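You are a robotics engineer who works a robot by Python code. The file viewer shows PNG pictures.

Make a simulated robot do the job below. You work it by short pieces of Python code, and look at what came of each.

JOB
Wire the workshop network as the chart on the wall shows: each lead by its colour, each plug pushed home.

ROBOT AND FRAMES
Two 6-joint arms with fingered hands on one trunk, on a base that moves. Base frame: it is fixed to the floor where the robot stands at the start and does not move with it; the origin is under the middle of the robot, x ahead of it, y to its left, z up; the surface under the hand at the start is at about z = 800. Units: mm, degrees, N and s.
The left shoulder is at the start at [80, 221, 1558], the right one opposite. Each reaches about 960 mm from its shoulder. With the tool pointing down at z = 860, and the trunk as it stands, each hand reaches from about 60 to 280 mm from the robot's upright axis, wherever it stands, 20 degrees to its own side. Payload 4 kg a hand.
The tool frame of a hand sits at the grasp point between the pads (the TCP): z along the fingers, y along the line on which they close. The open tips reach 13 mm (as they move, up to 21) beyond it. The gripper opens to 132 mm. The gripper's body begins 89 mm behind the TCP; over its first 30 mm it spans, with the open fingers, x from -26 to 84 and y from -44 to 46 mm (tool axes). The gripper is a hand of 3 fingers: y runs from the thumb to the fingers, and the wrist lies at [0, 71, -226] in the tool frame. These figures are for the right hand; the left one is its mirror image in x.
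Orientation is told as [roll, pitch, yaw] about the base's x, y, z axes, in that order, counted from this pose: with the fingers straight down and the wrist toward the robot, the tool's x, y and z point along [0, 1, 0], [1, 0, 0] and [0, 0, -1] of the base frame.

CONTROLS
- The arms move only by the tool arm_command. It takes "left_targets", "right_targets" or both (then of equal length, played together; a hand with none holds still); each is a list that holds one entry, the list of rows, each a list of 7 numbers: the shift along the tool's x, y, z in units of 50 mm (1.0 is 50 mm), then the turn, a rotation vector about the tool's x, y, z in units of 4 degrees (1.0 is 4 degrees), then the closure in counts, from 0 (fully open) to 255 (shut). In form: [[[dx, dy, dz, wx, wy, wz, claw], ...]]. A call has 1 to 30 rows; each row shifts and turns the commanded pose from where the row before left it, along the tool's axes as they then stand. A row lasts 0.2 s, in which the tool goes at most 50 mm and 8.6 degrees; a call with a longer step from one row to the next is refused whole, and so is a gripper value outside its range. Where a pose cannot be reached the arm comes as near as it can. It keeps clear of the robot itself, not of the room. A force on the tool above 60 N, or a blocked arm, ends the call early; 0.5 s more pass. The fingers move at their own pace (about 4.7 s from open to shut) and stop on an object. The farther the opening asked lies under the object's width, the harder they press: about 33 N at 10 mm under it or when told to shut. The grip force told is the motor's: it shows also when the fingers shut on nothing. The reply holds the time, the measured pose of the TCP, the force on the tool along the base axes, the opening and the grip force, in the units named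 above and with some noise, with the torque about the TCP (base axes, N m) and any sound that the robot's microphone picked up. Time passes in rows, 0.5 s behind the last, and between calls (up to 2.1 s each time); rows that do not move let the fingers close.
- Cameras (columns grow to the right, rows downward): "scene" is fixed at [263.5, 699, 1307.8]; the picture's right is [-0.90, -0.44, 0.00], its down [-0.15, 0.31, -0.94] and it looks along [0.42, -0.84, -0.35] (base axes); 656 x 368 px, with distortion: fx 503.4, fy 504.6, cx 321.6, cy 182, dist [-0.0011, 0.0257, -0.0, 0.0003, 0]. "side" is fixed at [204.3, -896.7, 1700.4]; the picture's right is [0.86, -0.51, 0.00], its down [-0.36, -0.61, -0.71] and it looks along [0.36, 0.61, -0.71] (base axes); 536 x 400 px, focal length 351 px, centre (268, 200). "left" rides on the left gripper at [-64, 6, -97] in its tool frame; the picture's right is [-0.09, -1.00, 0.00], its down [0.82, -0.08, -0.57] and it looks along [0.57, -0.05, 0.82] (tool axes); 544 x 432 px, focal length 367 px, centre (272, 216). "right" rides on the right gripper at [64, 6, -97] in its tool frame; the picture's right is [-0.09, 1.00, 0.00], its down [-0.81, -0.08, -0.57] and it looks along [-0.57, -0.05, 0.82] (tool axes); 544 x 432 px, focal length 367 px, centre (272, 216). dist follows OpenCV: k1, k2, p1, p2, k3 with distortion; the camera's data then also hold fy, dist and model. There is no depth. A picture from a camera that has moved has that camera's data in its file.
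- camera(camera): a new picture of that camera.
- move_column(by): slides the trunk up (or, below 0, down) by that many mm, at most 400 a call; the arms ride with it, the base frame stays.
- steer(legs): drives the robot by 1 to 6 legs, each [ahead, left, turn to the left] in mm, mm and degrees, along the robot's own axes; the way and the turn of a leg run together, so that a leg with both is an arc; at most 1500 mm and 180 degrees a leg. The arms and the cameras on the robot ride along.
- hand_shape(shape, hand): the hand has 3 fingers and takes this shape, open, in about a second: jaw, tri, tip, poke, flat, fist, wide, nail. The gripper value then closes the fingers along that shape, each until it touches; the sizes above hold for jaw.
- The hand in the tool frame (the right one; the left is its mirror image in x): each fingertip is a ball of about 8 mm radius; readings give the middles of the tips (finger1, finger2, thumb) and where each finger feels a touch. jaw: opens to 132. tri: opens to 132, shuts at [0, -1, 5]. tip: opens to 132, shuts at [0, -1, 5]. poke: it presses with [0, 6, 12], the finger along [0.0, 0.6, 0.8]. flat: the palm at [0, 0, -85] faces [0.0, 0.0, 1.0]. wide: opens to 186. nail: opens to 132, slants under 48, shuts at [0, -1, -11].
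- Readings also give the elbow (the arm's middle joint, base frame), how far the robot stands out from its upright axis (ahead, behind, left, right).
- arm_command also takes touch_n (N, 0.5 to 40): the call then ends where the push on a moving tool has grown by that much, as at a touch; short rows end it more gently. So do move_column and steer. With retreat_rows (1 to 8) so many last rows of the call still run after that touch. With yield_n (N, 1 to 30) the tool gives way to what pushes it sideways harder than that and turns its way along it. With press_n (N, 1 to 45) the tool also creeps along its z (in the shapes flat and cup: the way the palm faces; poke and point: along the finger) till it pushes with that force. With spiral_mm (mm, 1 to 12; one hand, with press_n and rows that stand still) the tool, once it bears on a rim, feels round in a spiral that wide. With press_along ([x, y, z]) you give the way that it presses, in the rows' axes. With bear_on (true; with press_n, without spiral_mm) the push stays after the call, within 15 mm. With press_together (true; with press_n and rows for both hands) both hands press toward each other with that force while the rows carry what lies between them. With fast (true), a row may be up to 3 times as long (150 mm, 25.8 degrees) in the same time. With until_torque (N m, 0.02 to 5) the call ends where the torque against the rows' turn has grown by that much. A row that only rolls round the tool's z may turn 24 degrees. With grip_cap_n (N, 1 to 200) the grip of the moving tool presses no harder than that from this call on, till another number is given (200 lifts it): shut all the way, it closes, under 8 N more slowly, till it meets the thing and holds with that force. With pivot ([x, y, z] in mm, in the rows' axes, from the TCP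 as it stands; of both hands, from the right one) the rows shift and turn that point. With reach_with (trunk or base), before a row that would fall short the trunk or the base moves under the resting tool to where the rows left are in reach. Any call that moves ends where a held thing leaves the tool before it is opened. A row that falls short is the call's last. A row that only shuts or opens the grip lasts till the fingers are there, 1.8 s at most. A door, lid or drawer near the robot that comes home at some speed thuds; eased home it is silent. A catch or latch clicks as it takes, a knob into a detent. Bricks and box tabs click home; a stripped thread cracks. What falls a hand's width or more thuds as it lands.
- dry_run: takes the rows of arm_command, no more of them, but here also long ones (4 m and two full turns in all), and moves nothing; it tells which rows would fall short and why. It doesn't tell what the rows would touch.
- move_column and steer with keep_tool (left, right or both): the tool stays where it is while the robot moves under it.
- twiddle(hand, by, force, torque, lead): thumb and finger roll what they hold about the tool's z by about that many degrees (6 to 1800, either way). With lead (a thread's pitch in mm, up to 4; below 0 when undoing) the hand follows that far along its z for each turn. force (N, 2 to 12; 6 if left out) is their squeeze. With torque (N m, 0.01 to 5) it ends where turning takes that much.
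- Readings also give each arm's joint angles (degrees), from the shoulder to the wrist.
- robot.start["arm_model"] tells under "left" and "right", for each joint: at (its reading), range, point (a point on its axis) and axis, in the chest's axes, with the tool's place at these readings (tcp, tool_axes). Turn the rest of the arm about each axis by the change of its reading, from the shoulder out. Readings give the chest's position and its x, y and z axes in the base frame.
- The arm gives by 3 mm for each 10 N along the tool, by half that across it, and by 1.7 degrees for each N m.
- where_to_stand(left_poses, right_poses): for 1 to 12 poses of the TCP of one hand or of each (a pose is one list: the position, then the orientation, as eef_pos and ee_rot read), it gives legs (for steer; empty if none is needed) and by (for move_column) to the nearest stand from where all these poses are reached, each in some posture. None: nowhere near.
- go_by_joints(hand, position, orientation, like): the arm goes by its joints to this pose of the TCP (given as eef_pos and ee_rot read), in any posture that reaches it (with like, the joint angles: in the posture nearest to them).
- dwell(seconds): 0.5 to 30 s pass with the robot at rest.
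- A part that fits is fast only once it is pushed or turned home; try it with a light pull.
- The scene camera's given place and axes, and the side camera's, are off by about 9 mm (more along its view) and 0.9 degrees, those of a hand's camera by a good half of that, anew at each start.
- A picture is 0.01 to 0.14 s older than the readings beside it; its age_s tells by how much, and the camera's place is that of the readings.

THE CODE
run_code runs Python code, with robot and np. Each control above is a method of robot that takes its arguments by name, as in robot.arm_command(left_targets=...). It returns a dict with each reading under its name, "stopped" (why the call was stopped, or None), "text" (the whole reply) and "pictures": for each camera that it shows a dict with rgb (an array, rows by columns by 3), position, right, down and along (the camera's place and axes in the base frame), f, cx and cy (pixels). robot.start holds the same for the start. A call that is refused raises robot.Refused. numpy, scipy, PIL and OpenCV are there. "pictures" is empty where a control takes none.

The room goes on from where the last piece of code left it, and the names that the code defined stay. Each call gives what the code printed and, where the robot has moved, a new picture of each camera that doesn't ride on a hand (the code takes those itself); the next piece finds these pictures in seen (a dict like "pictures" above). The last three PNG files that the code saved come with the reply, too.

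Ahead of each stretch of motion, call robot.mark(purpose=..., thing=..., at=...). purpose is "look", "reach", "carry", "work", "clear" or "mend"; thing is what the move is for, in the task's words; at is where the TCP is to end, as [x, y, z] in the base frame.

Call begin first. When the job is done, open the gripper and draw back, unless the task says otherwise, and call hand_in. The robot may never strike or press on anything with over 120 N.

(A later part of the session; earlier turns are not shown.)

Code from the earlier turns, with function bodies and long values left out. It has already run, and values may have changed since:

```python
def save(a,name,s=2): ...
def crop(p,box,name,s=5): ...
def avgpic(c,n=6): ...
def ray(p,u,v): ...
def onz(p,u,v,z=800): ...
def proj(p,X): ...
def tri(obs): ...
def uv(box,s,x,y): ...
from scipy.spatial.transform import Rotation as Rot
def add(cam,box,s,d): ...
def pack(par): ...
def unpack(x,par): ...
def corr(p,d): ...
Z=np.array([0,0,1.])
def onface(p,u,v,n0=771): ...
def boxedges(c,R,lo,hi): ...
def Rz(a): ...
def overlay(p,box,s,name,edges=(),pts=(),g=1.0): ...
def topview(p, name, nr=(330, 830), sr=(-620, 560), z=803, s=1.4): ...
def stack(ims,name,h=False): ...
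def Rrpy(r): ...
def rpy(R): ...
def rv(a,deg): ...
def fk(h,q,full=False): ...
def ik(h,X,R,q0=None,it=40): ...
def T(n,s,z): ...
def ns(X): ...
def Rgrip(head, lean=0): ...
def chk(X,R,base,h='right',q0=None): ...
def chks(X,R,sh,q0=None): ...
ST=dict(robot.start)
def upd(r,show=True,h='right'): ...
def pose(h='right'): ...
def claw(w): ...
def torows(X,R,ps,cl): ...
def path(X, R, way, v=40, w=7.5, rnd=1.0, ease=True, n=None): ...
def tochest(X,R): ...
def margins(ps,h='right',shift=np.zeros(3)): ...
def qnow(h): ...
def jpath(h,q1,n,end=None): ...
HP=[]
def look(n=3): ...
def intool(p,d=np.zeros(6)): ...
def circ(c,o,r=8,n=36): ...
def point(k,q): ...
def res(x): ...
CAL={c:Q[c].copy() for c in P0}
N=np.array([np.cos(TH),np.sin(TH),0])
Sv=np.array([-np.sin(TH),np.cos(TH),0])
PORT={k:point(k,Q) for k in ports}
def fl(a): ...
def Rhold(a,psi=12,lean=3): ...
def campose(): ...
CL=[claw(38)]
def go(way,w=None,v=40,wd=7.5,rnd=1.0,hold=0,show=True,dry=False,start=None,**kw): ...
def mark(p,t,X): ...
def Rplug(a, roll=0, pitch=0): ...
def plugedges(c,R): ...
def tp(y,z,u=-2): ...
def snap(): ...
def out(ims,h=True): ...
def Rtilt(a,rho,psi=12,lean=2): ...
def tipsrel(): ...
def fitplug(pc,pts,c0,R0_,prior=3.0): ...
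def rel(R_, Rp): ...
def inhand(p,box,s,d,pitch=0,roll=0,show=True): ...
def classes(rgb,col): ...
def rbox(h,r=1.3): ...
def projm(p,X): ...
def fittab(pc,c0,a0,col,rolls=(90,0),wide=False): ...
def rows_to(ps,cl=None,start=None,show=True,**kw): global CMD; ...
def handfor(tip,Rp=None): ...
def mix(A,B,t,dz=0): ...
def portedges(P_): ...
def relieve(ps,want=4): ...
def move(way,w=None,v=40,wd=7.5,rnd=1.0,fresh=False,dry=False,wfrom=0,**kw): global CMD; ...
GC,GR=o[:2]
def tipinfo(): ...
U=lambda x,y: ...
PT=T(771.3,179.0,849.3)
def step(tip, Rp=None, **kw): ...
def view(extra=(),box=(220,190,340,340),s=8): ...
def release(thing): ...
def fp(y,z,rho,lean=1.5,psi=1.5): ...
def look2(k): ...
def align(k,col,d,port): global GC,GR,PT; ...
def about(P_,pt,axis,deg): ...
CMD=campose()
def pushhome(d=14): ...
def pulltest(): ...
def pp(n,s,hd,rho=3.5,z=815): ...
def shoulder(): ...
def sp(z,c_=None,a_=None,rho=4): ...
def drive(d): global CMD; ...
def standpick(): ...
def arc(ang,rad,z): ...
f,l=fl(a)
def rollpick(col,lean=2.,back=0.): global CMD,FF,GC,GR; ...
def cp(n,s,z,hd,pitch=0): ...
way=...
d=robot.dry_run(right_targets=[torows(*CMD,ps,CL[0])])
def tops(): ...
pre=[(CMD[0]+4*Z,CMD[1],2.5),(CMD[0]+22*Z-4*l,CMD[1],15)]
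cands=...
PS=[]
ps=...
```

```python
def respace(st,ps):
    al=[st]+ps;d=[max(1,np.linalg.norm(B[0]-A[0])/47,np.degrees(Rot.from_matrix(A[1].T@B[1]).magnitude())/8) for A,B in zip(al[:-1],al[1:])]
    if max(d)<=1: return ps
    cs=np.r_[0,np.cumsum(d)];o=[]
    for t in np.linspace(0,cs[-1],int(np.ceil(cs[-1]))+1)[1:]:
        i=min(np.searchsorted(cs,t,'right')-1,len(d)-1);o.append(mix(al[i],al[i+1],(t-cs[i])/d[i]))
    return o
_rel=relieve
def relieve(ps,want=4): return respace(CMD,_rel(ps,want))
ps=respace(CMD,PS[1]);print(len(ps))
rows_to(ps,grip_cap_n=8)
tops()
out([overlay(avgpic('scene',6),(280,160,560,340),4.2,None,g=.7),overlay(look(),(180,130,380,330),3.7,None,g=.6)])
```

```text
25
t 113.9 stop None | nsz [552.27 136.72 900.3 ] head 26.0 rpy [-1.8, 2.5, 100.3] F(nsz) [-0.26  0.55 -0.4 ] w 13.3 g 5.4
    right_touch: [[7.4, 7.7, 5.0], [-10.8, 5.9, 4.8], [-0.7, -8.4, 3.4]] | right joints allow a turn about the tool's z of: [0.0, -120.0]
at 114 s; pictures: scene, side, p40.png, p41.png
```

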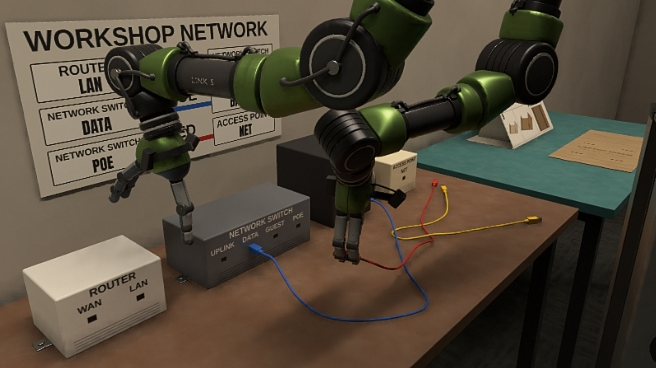

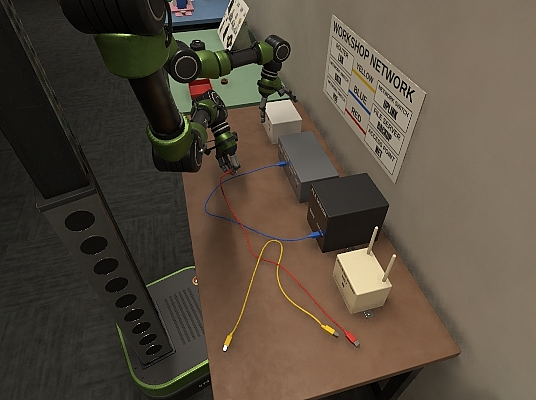

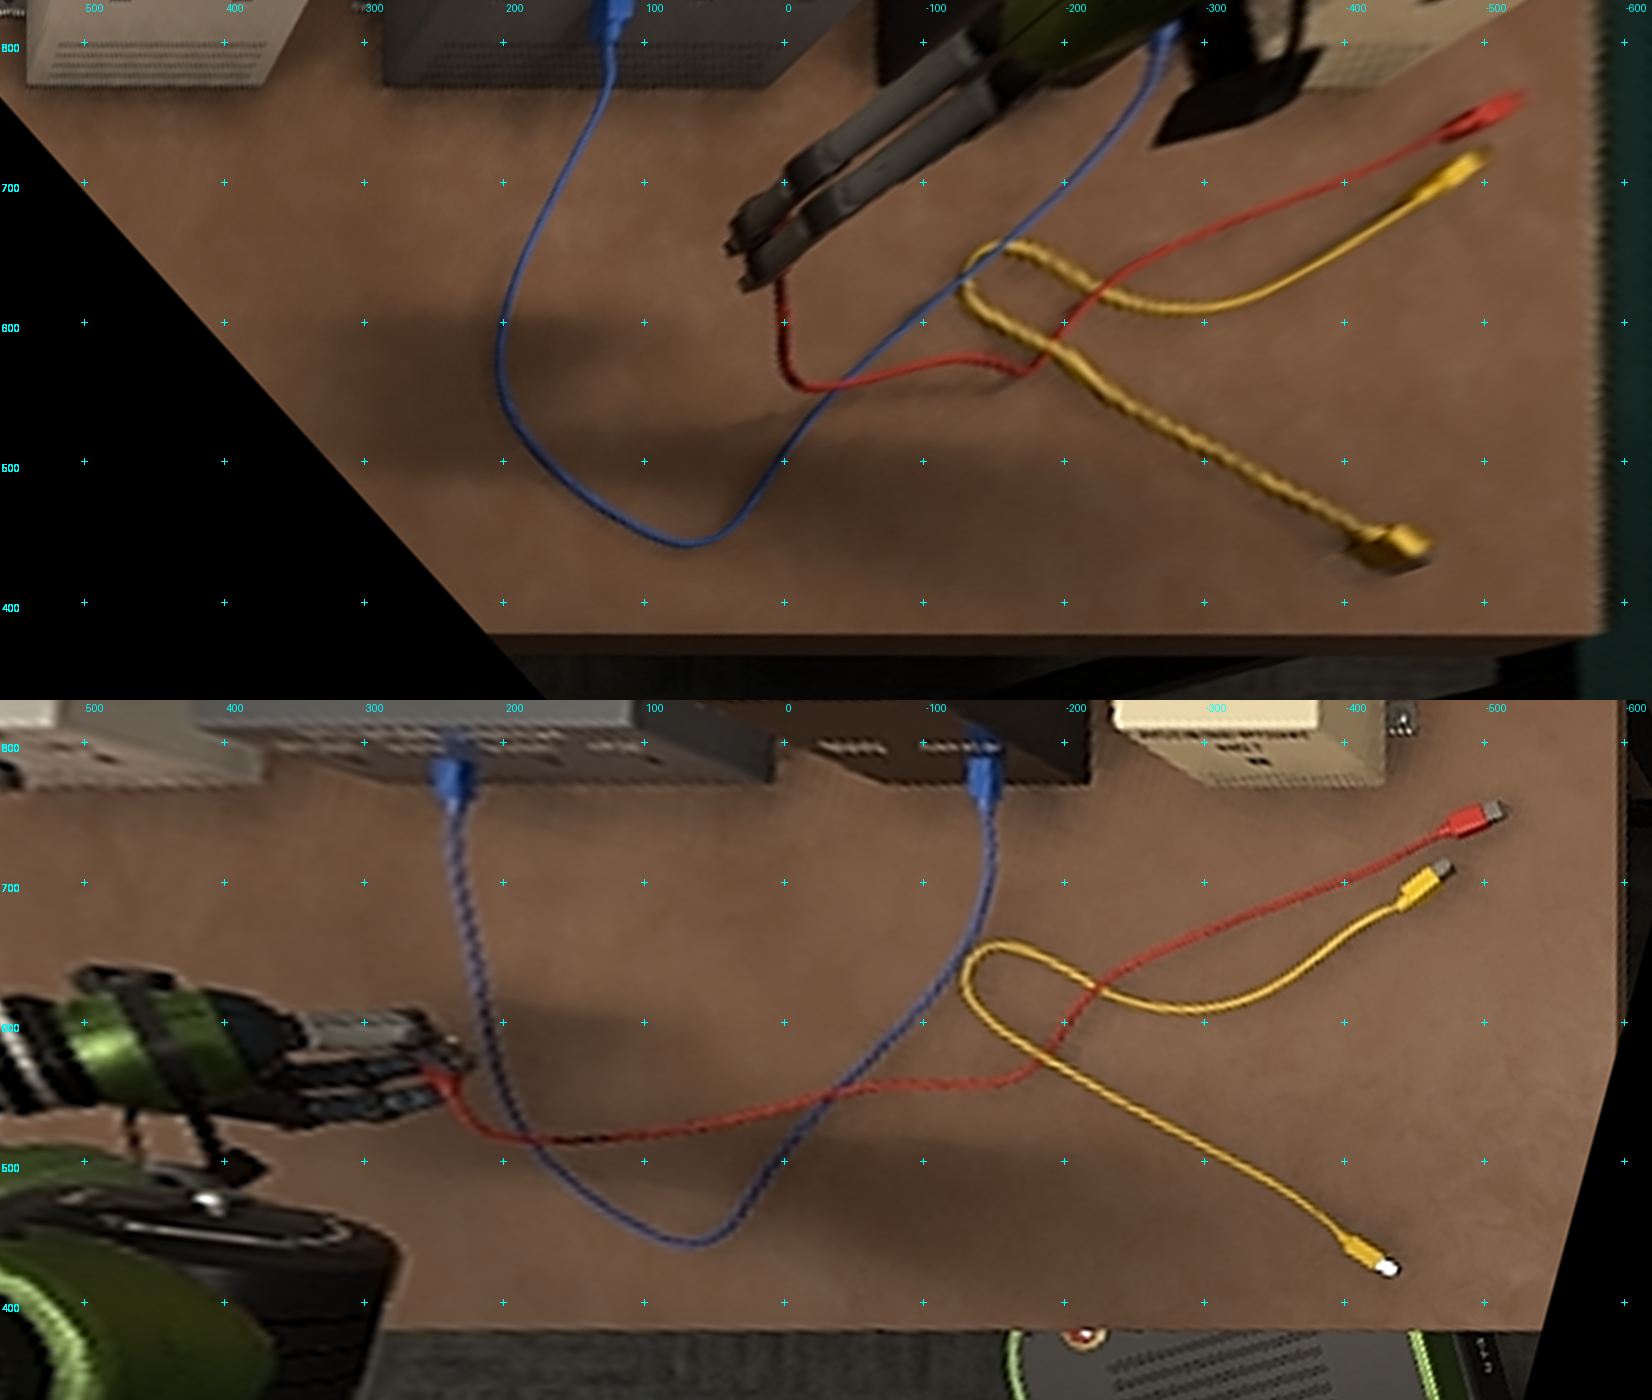

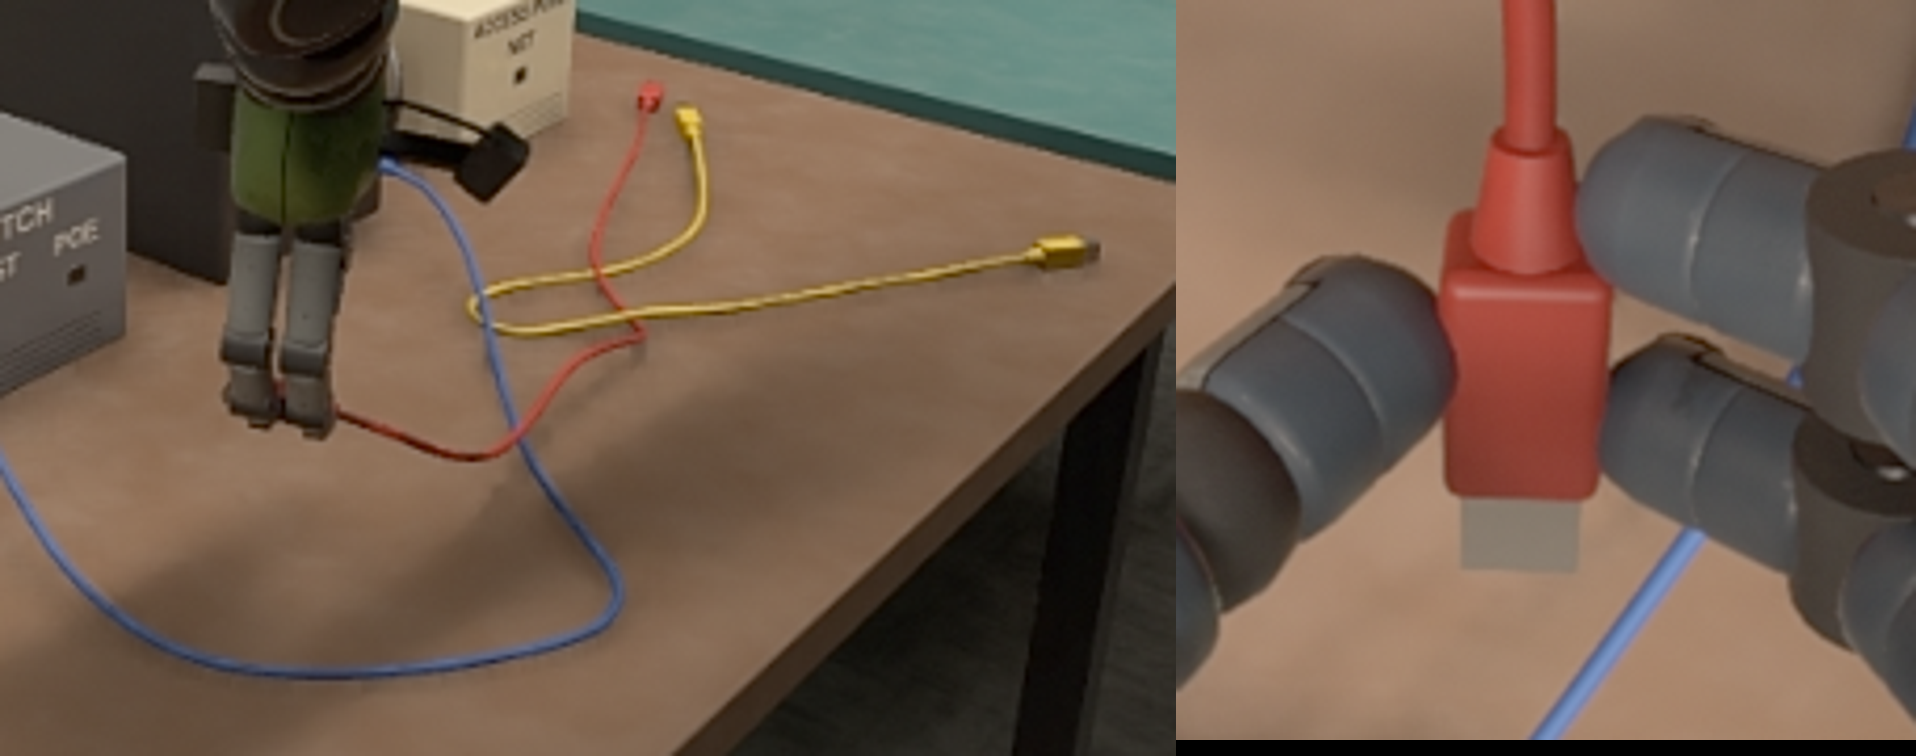

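```python
tgt=handfor(PORT['POE']-20*N)
move([(tgt[0]-30*N+3*Z,tgt[1]),tgt+(15,)]);tipinfo()
pc=look2('POE')
```

```text
t 116.2 stop None | nsz [717.33  48.95 858.4 ] head 6.0 rpy [-1.8, 2.9, 80.3] F(nsz) [-0.36 -0.93 -0.1 ] w 12.1 g 3.9
    right_touch: [[6.4, 8.8, 6.5], [-11.2, 5.7, 4.4], [-0.8, -7.4, 2.9]] | right joints allow a turn about the tool's z of: [230.0, -120.0]
    rows 9 minmargin 3 err cam [-2.11  2.44 -0.06] err read [-1.75  1.83  1.32]
tip [749.19  49.59 849.13] roll,pitchdown,yaw [-0.12  0.01  0.2 ]
at 116 s; pictures: scene, side, p42.png
```

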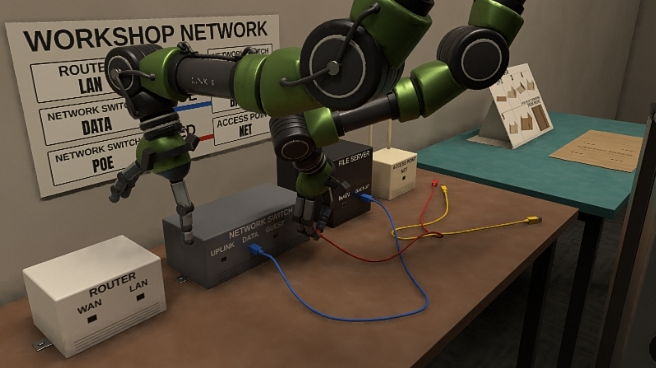

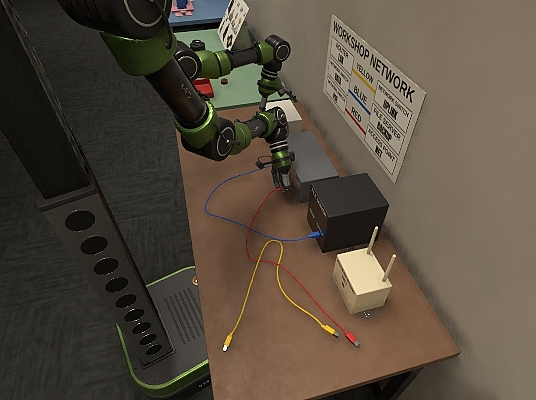

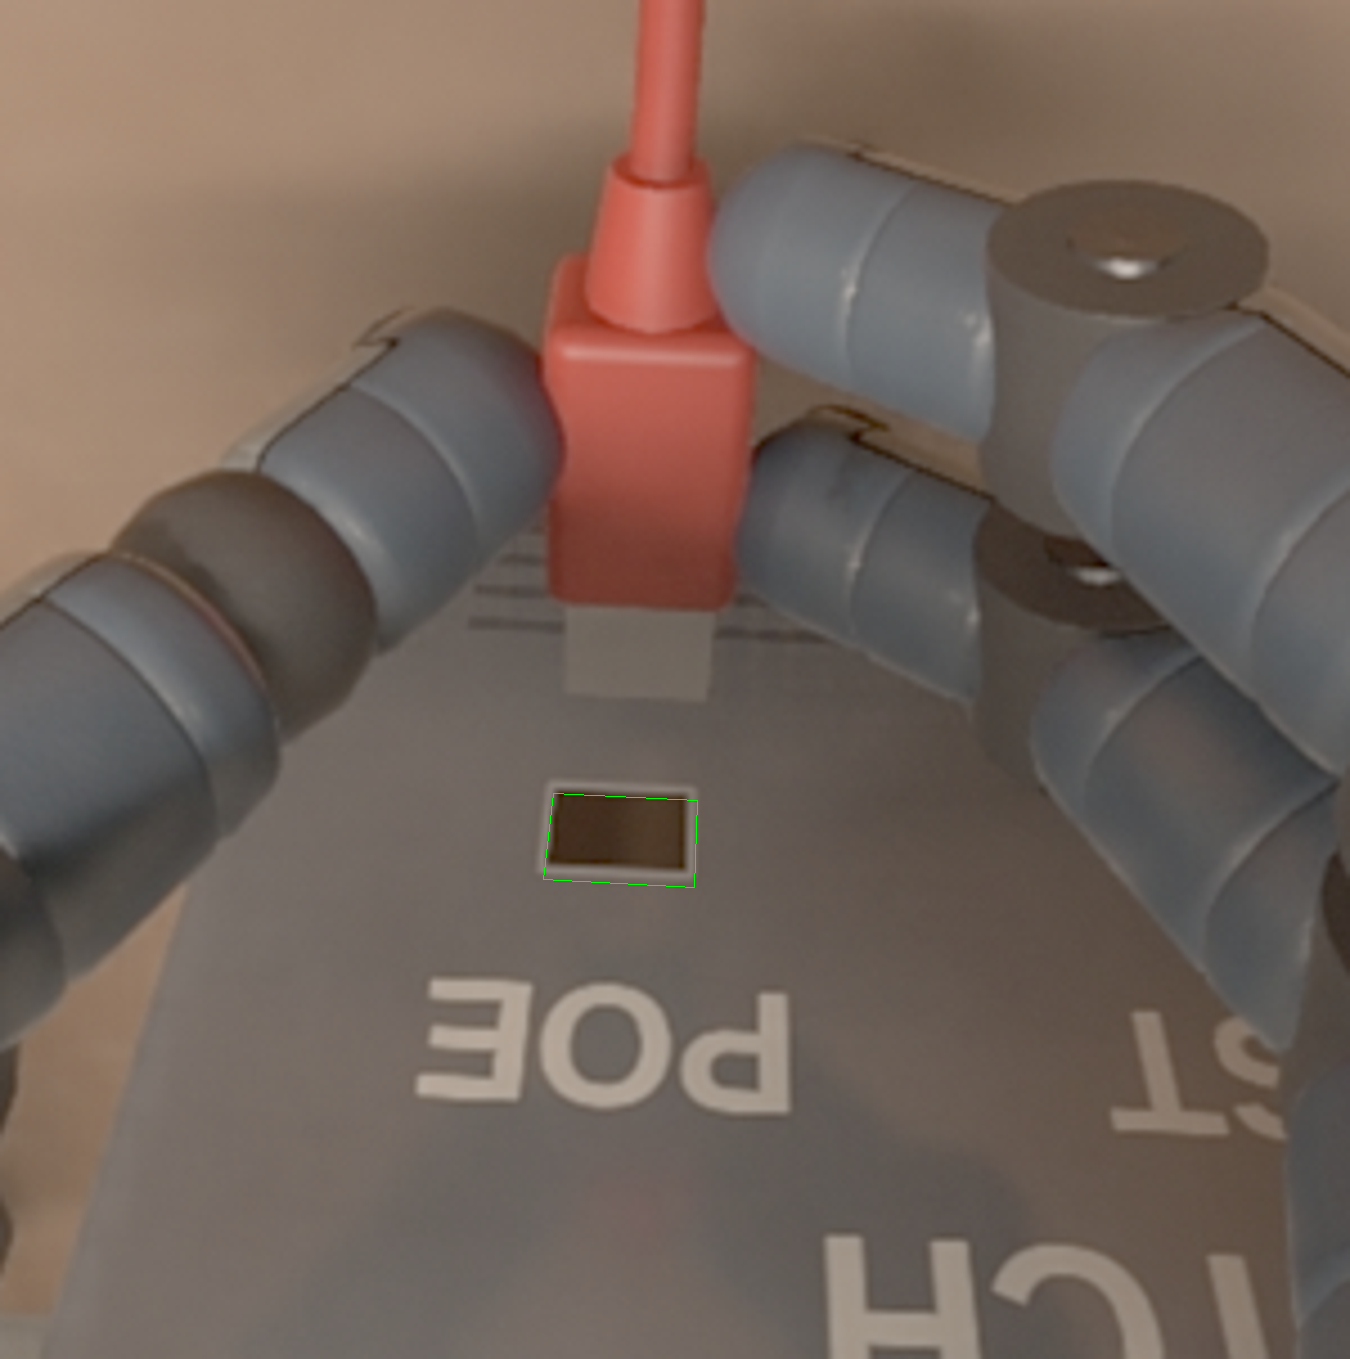

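```python
def align(k,col,d,port):
    global GC,GR,PT
    o=inhand(HP[-1],(130,130),4.5,d,show=False);GC,GR=o[:2];tipinfo()
    pc=corr(HP[-1],CAL['right']);u=uv((130,130),4.5,*port)
    s_,z_=onface(pc,*u,771.3);PT=onz(pc,*u,(z_+849.4)/2);print('port',s_,z_,ns(PT))
    mark('work',col+' plug into '+k,handfor(PT+13*N)[0])
    step(PT-3*N-.2*Z,Rplug(0,0,1),v=8,rnd=.5);tipinfo()
    pc,im=view();out([o[2],im])
align('NETWORK SWITCH POE','red',dict(rl=(566,350),rr=(735,359),fl=(552,600),fr=(730,607),nl=(564,693),nr=(707,700),boot=(663,166)),(618,831))
```

```text
centre [-5.16 -0.8   8.61] tip [-31.44  -4.09   9.35] lean 1.6 sideroll -2.0 psi 7.2 e 0.65
tip [748.99  48.25 848.94] roll,pitchdown,yaw [-0.61 -0.66 -1.36]
port 46.584822753978514 848.293615197 [770.59  46.62 848.85]
t 117.5 stop None | nsz [734.95  46.08 858.6 ] head 7.5 rpy [-2.3, 1.8, 81.8] F(nsz) [ 0.24 -0.87 -0.1 ] w 12.1 g 3.2
    right_touch: [[6.7, 8.0, 6.1], [-11.0, 5.9, 4.6], [-1.4, -7.8, 3.3]] | right joints allow a turn about the tool's z of: [230.0, -110.0]
    rows 4 minmargin 15 err cam [-2.83  2.9   0.9 ] err read [-2.65  1.44  2.  ]
tip [766.86  47.22 849.56] roll,pitchdown,yaw [ 0.34 -0.92  0.17]
at 117 s; pictures: scene, side, p43.png
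```

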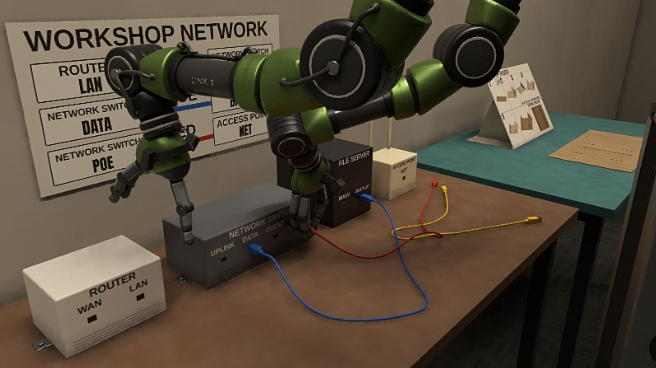

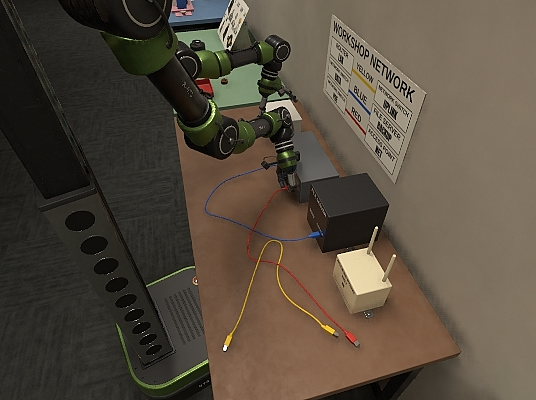

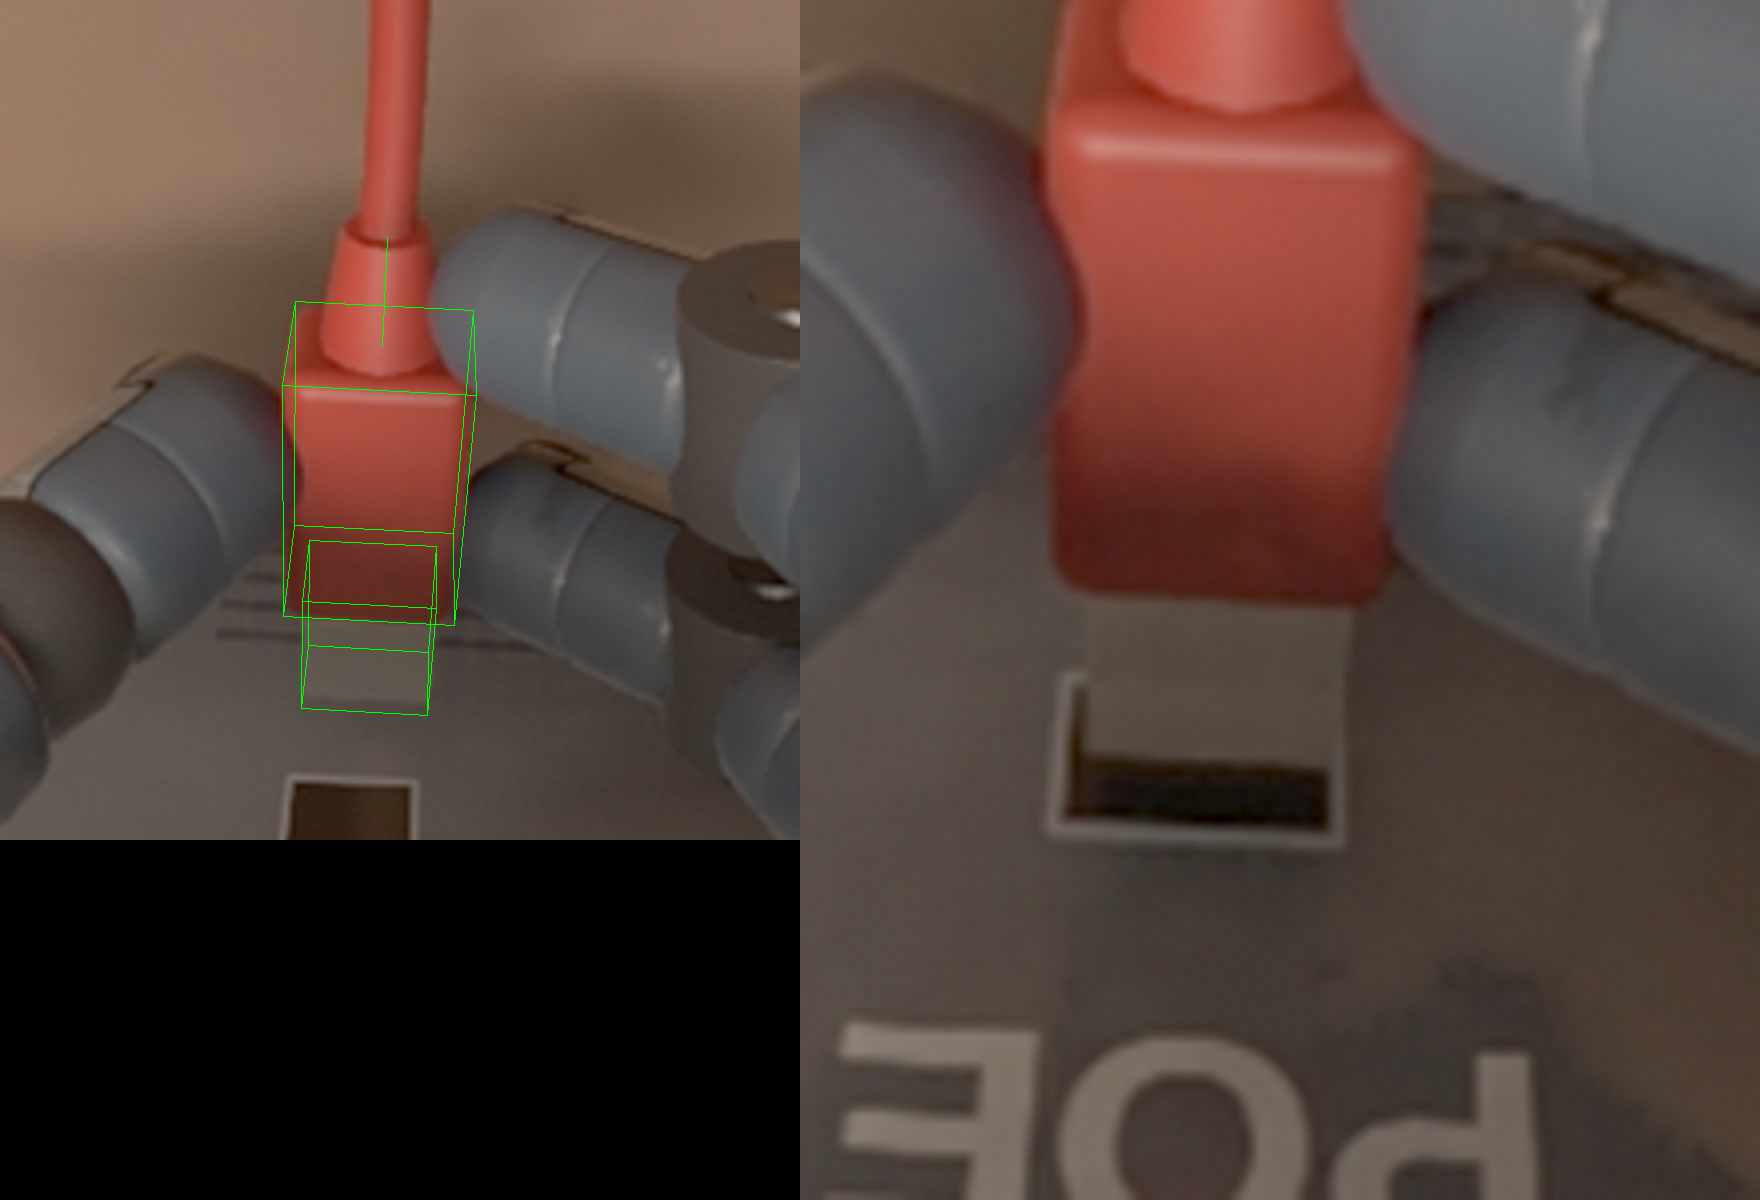

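```python
def Fn(): return float(np.array(ST['right_contact_force'])@N)
def insert(ds,dz):
    global CMD
    X,R=CMD;X=X+ds*Sv+dz*Z;n0=campose()[0]@N
    r=rows_to([(X+k*N,R) for k in (1,3.5,6,8.5,11)],touch_n=6);tipinfo()
    pc,im=view(s=5)
    if r['stopped']: CMD=campose()
    if campose()[0]@N-n0<7.5: out(im);raise Exception('not entered')
    r=pushhome(18)
    if 'snap' not in r['text'] and Fn()>-32:
        X,R=CMD;r=rows_to([(X+k*N,R) for k in (1.7,3.4,5)]);tipinfo()
    pc,im2=view(s=5)
    if 'snap' not in r['text']: out([im,im2]);raise Exception('no snap')
    X,R=CMD;d=(5-Fn())*0.5
    rows_to([(X-d*k*N,R) for k in (.3,.6,.85,1)])
    if Fn()<3.5: X,R=CMD;d=(5.5-Fn())*.45;rows_to([(X-d*k*N,R) for k in (.5,1)])
    pc,im3=view(s=5);out([im,im2,im3])
insert(-.55,-.3)
```

```text
t 119.1 stop None | nsz [742.96  44.89 856.3 ] head 7.4 rpy [-2.1, 1.9, 81.7] F(nsz) [-3.56 -0.27  0.7 ] w 11.2 g 4.7
    right_touch: [[7.4, 9.1, 4.8], [-10.6, 7.6, 5.7], [-1.4, -6.7, 4.5]] | right joints allow a turn about the tool's z of: [230.0, -110.0]
tip [775.39  45.75 847.23] roll,pitchdown,yaw [ 0.3  -0.84  0.13]
t 121.4 stop None | nsz [752.91  45.69 856.5 ] head 7.7 rpy [-1.5, 2.0, 82.1] F(nsz) [-24.22   1.24   3.8 ] w 12.3 g 27.5
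    right_touch: [[8.4, 9.5, 5.4], [-11.1, 7.9, 4.5], [-0.9, -5.8, 2.5]] | right joints allow a turn about the tool's z of: [230.0, -110.0] | heard: snap
tip [784.15  44.93 847.96] roll,pitchdown,yaw [ 0.21 -0.18  0.36]
torque nsz [0.06 0.12 0.14]
t 122.4 stop None | nsz [751.63  45.44 858.1 ] head 7.5 rpy [-2.2, 1.7, 81.8] F(nsz) [-1.12 -0.83 -1.6 ] w 12.2 g 27.9
    right_touch: [[8.8, 9.1, 5.0], [-10.1, 6.8, 4.5], [-1.2, -5.5, 2.3]] | right joints allow a turn about the tool's z of: [230.0, -110.0]
t 123.1 stop None | nsz [750.52  45.33 857.3 ] head 7.3 rpy [-2.7, 1.8, 81.6] F(nsz) [ 9.05 -0.8  -2.8 ] w 11.7 g 28.1
    right_touch: [[9.9, 8.1, 4.8], [-10.2, 7.0, 4.9], [-0.4, -5.7, 2.4]] | right joints allow a turn about the tool's z of: [230.0, -110.0]
at 123 s; pictures: scene, side, p44.png
```

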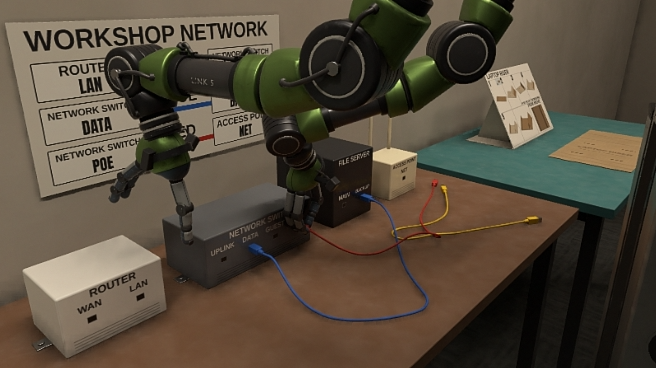

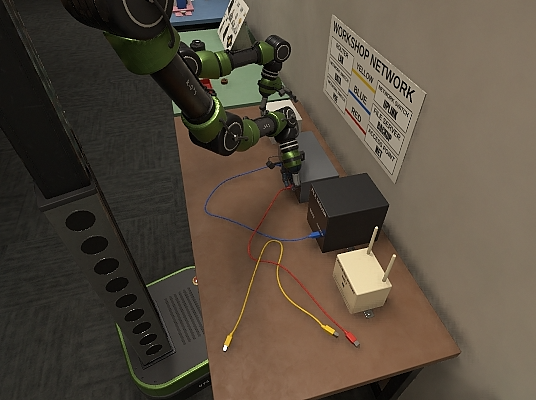

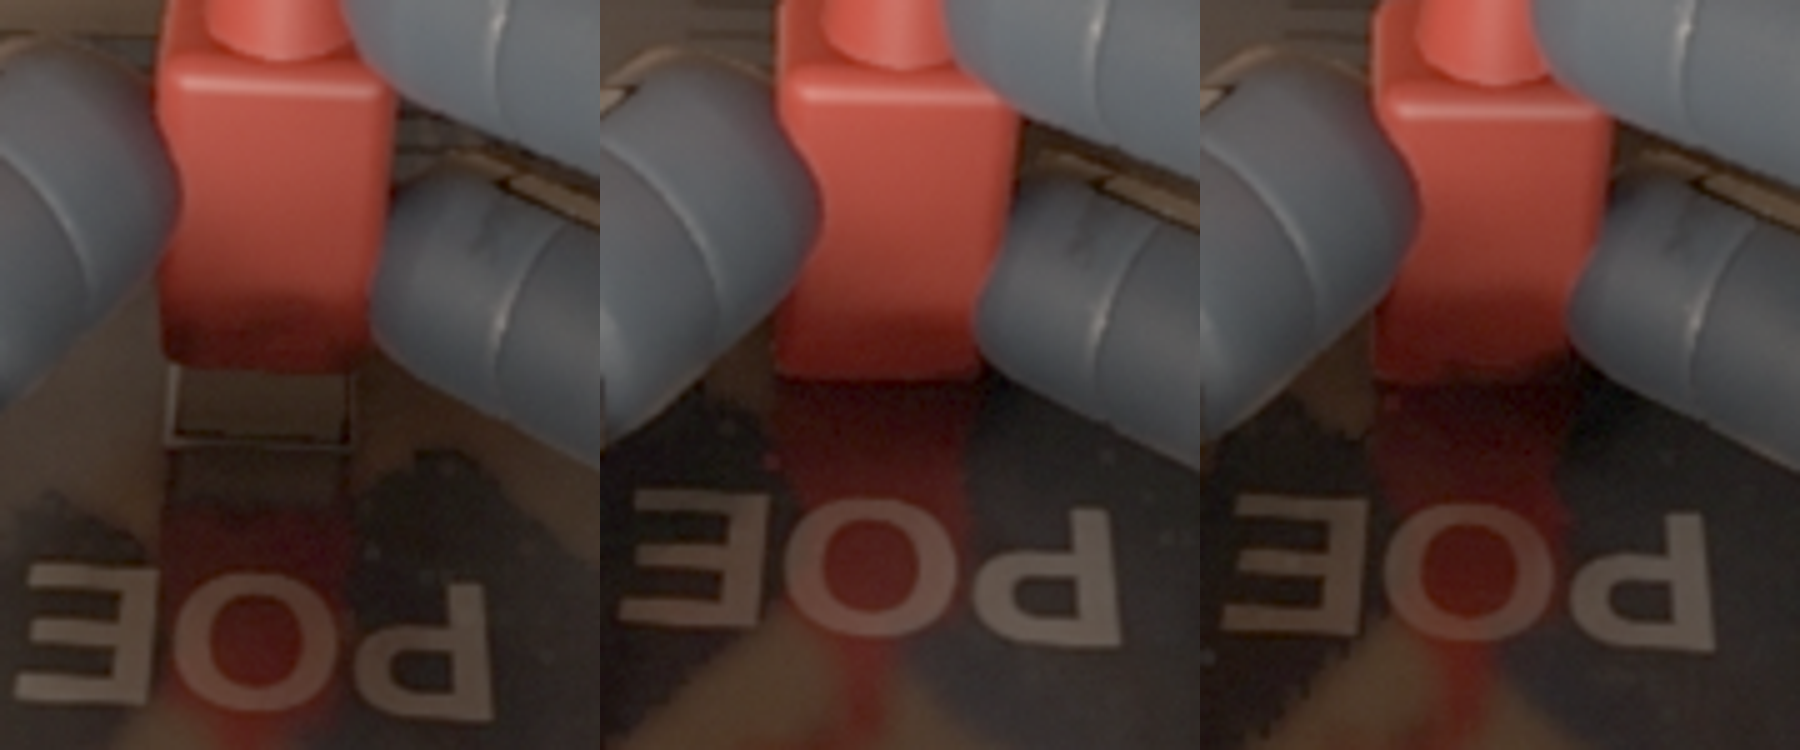

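```python
release('red plug in POE')
c=T(740,-487,0);a=-69;f,l=fl(a)
hov=sp(848,rho=6)
mark('reach','red lead, second plug (to unhook it from the yellow)',hov[0])
way=[(CMD[0]-16*N+32*Z,CMD[1],20),(T(665,-60,920),Rtilt(-10,0,0,2)),(T(660,-330,925),Rtilt(-52,5,0,2)),(T(705,-470,900),hov[1]),hov+(25,)]
def drycheck(way,v=40):
    ps=relieve(path(*CMD,way,v,7.5,1));t=robot.dry_run(right_targets=[torows(*CMD,ps,CL[0])])['text'].split('\n')[0];print(len(ps),t);assert 'every row' in t
drycheck(way,45)
move(way,v=45,grip_cap_n=6)
pc=corr(look(),CAL['right']);c,a,ro,im=fittab(pc,c,a,'red',wide=True);f,l=fl(a);out([im,overlay(pc,(0,0,544,432),2,None,g=.7)])
```

```text
19 every row is in reach
t 129.2 stop None | nsz [ 737.76 -483.55  852.8 ] head -68.6 rpy [0.2, -5.8, 5.8] F(nsz) [ 0.54 -1.2  -0.4 ] w 27.6 g 0.1
    right joints allow a turn about the tool's z of: [230.0, -110.0]
    rows 19 minmargin 4 err cam [-0.63  0.98 -0.91] err read [-1.81  2.55  0.28]
roll 90 score -2325
roll 0 score -2547
plug [ 743.16 -490.16    0.  ] head -69.0 roll 0
at 129 s; pictures: scene, side, p45.png
```

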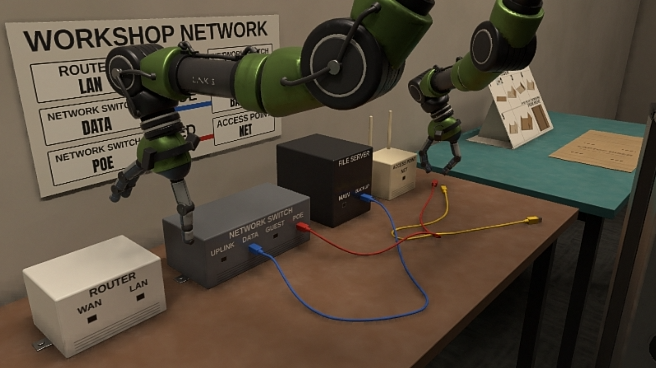

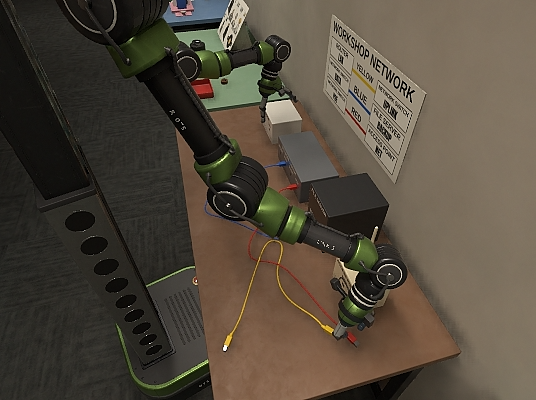

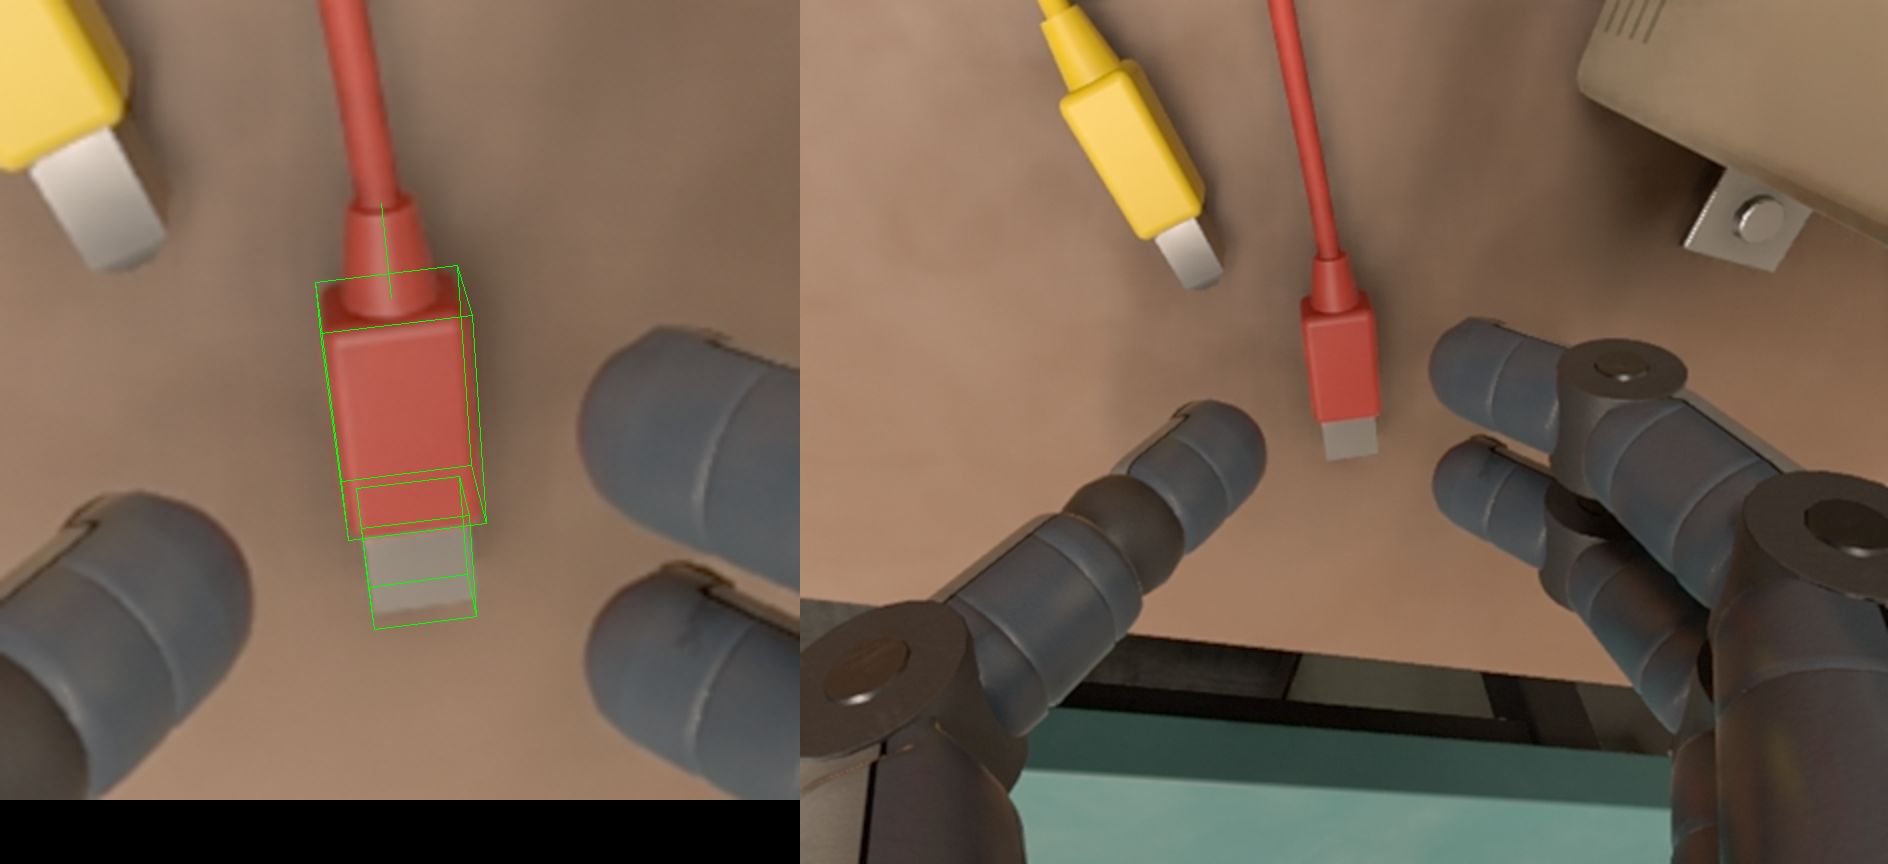

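```python
cy,ay,_,_=fittab(pc,T(697,-453,0),-55,'yellow',(90,),wide=True)
def flatpick(du=0.):
    g=sp(808.3,c+du*f)
    move([(g[0]+14*Z,g[1]),g+(7,)],v=20,rnd=.6,fresh=True);tipsrel()
    CL[0]=claw(10);rows_to([CMD,CMD],grip_cap_n=7);tipsrel()
    assert ST['right_gripper_force']>3 and ST['right_width']>10
flatpick()
x2=T(572,-185,0);put=x2+338*fl(-99)[0]
def arc(ang,rad,z): return sp(z,x2+rad*fl(ang)[0],min(ang,-69))
mark('carry','red plug over the yellow end (unhooking)',sp(811,put,-97)[0])
move([(CMD[0]+4*Z,CMD[1],3),(CMD[0]+35*Z,CMD[1],20),arc(-68,322,920),arc(-84,318,930),arc(-98,322,900),sp(840,put,-97)+(25,)],v=38)
out([overlay(look(),(180,130,380,330),3,None,g=.7),overlay(avgpic('scene',4),(360,150,560,270),6,None,g=.7)]);tops()
```

```text
roll 90 score -3634
plug [ 695.65 -458.32    0.  ] head -52.5 roll 90
t 130.5 stop None | nsz [ 744.96 -489.63  816.1 ] head -69.0 rpy [0.1, -3.9, 5.4] F(nsz) [-1.78 -0.7   7.9 ] w 27.5 g 0.0
    right_touch: [-, -, [-1.1, -23.9, 14.6]] | right joints allow a turn about the tool's z of: [10.0, -110.0]
    rows 5 minmargin 11 err cam [2.2  0.16 2.48] err read [ 2.08 -0.44  3.28]
tips u,l,z [[-11.8, 23.3, 811.7], [11.6, 24.0, 811.4], [-0.0, -19.8, 810.5]] [[11.5, 20.8, 5.1], [-11.9, 21.5, 5.4], [-0.4, -22.3, 3.2]]
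t 131.9 stop None | nsz [ 744.59 -488.29  813.8 ] head -69.0 rpy [0.1, -4.0, 5.4] F(nsz) [-1.47  0.42  5.1 ] w 15.3 g 7.4
    right_mean force: [-1.94, -0.43, 5.93] | right_touch: [[11.4, 7.0, 3.8], [-10.2, 7.6, 2.9], [-0.4, -11.4, 8.2]] | right joints allow a turn about the tool's z of: [10.0, -110.0]
tips u,l,z [[-12.6, 16.8, 809.6], [11.0, 15.7, 809.8], [-1.0, -12.3, 809.7]] [[11.8, 14.0, 5.6], [-11.8, 13.1, 5.3], [0.1, -14.9, 3.4]]
t 135.4 stop None | nsz [ 518.46 -518.77  845.1 ] head -97.3 rpy [0.0, -4.2, -22.9] F(nsz) [ 0.18 -0.26 -0.3 ] w 15.2 g 6.7
    right_touch: [[11.4, 7.6, 4.4], [-11.3, 7.2, 3.8], [-0.3, -8.2, 3.3]] | right joints allow a turn about the tool's z of: [230.0, -110.0]
    rows 15 minmargin 4 err cam [-0.32 -1.85  0.7 ] err read [-0.87 -0.91  0.58]
at 135 s; pictures: scene, side, p46.png, p47.png
```

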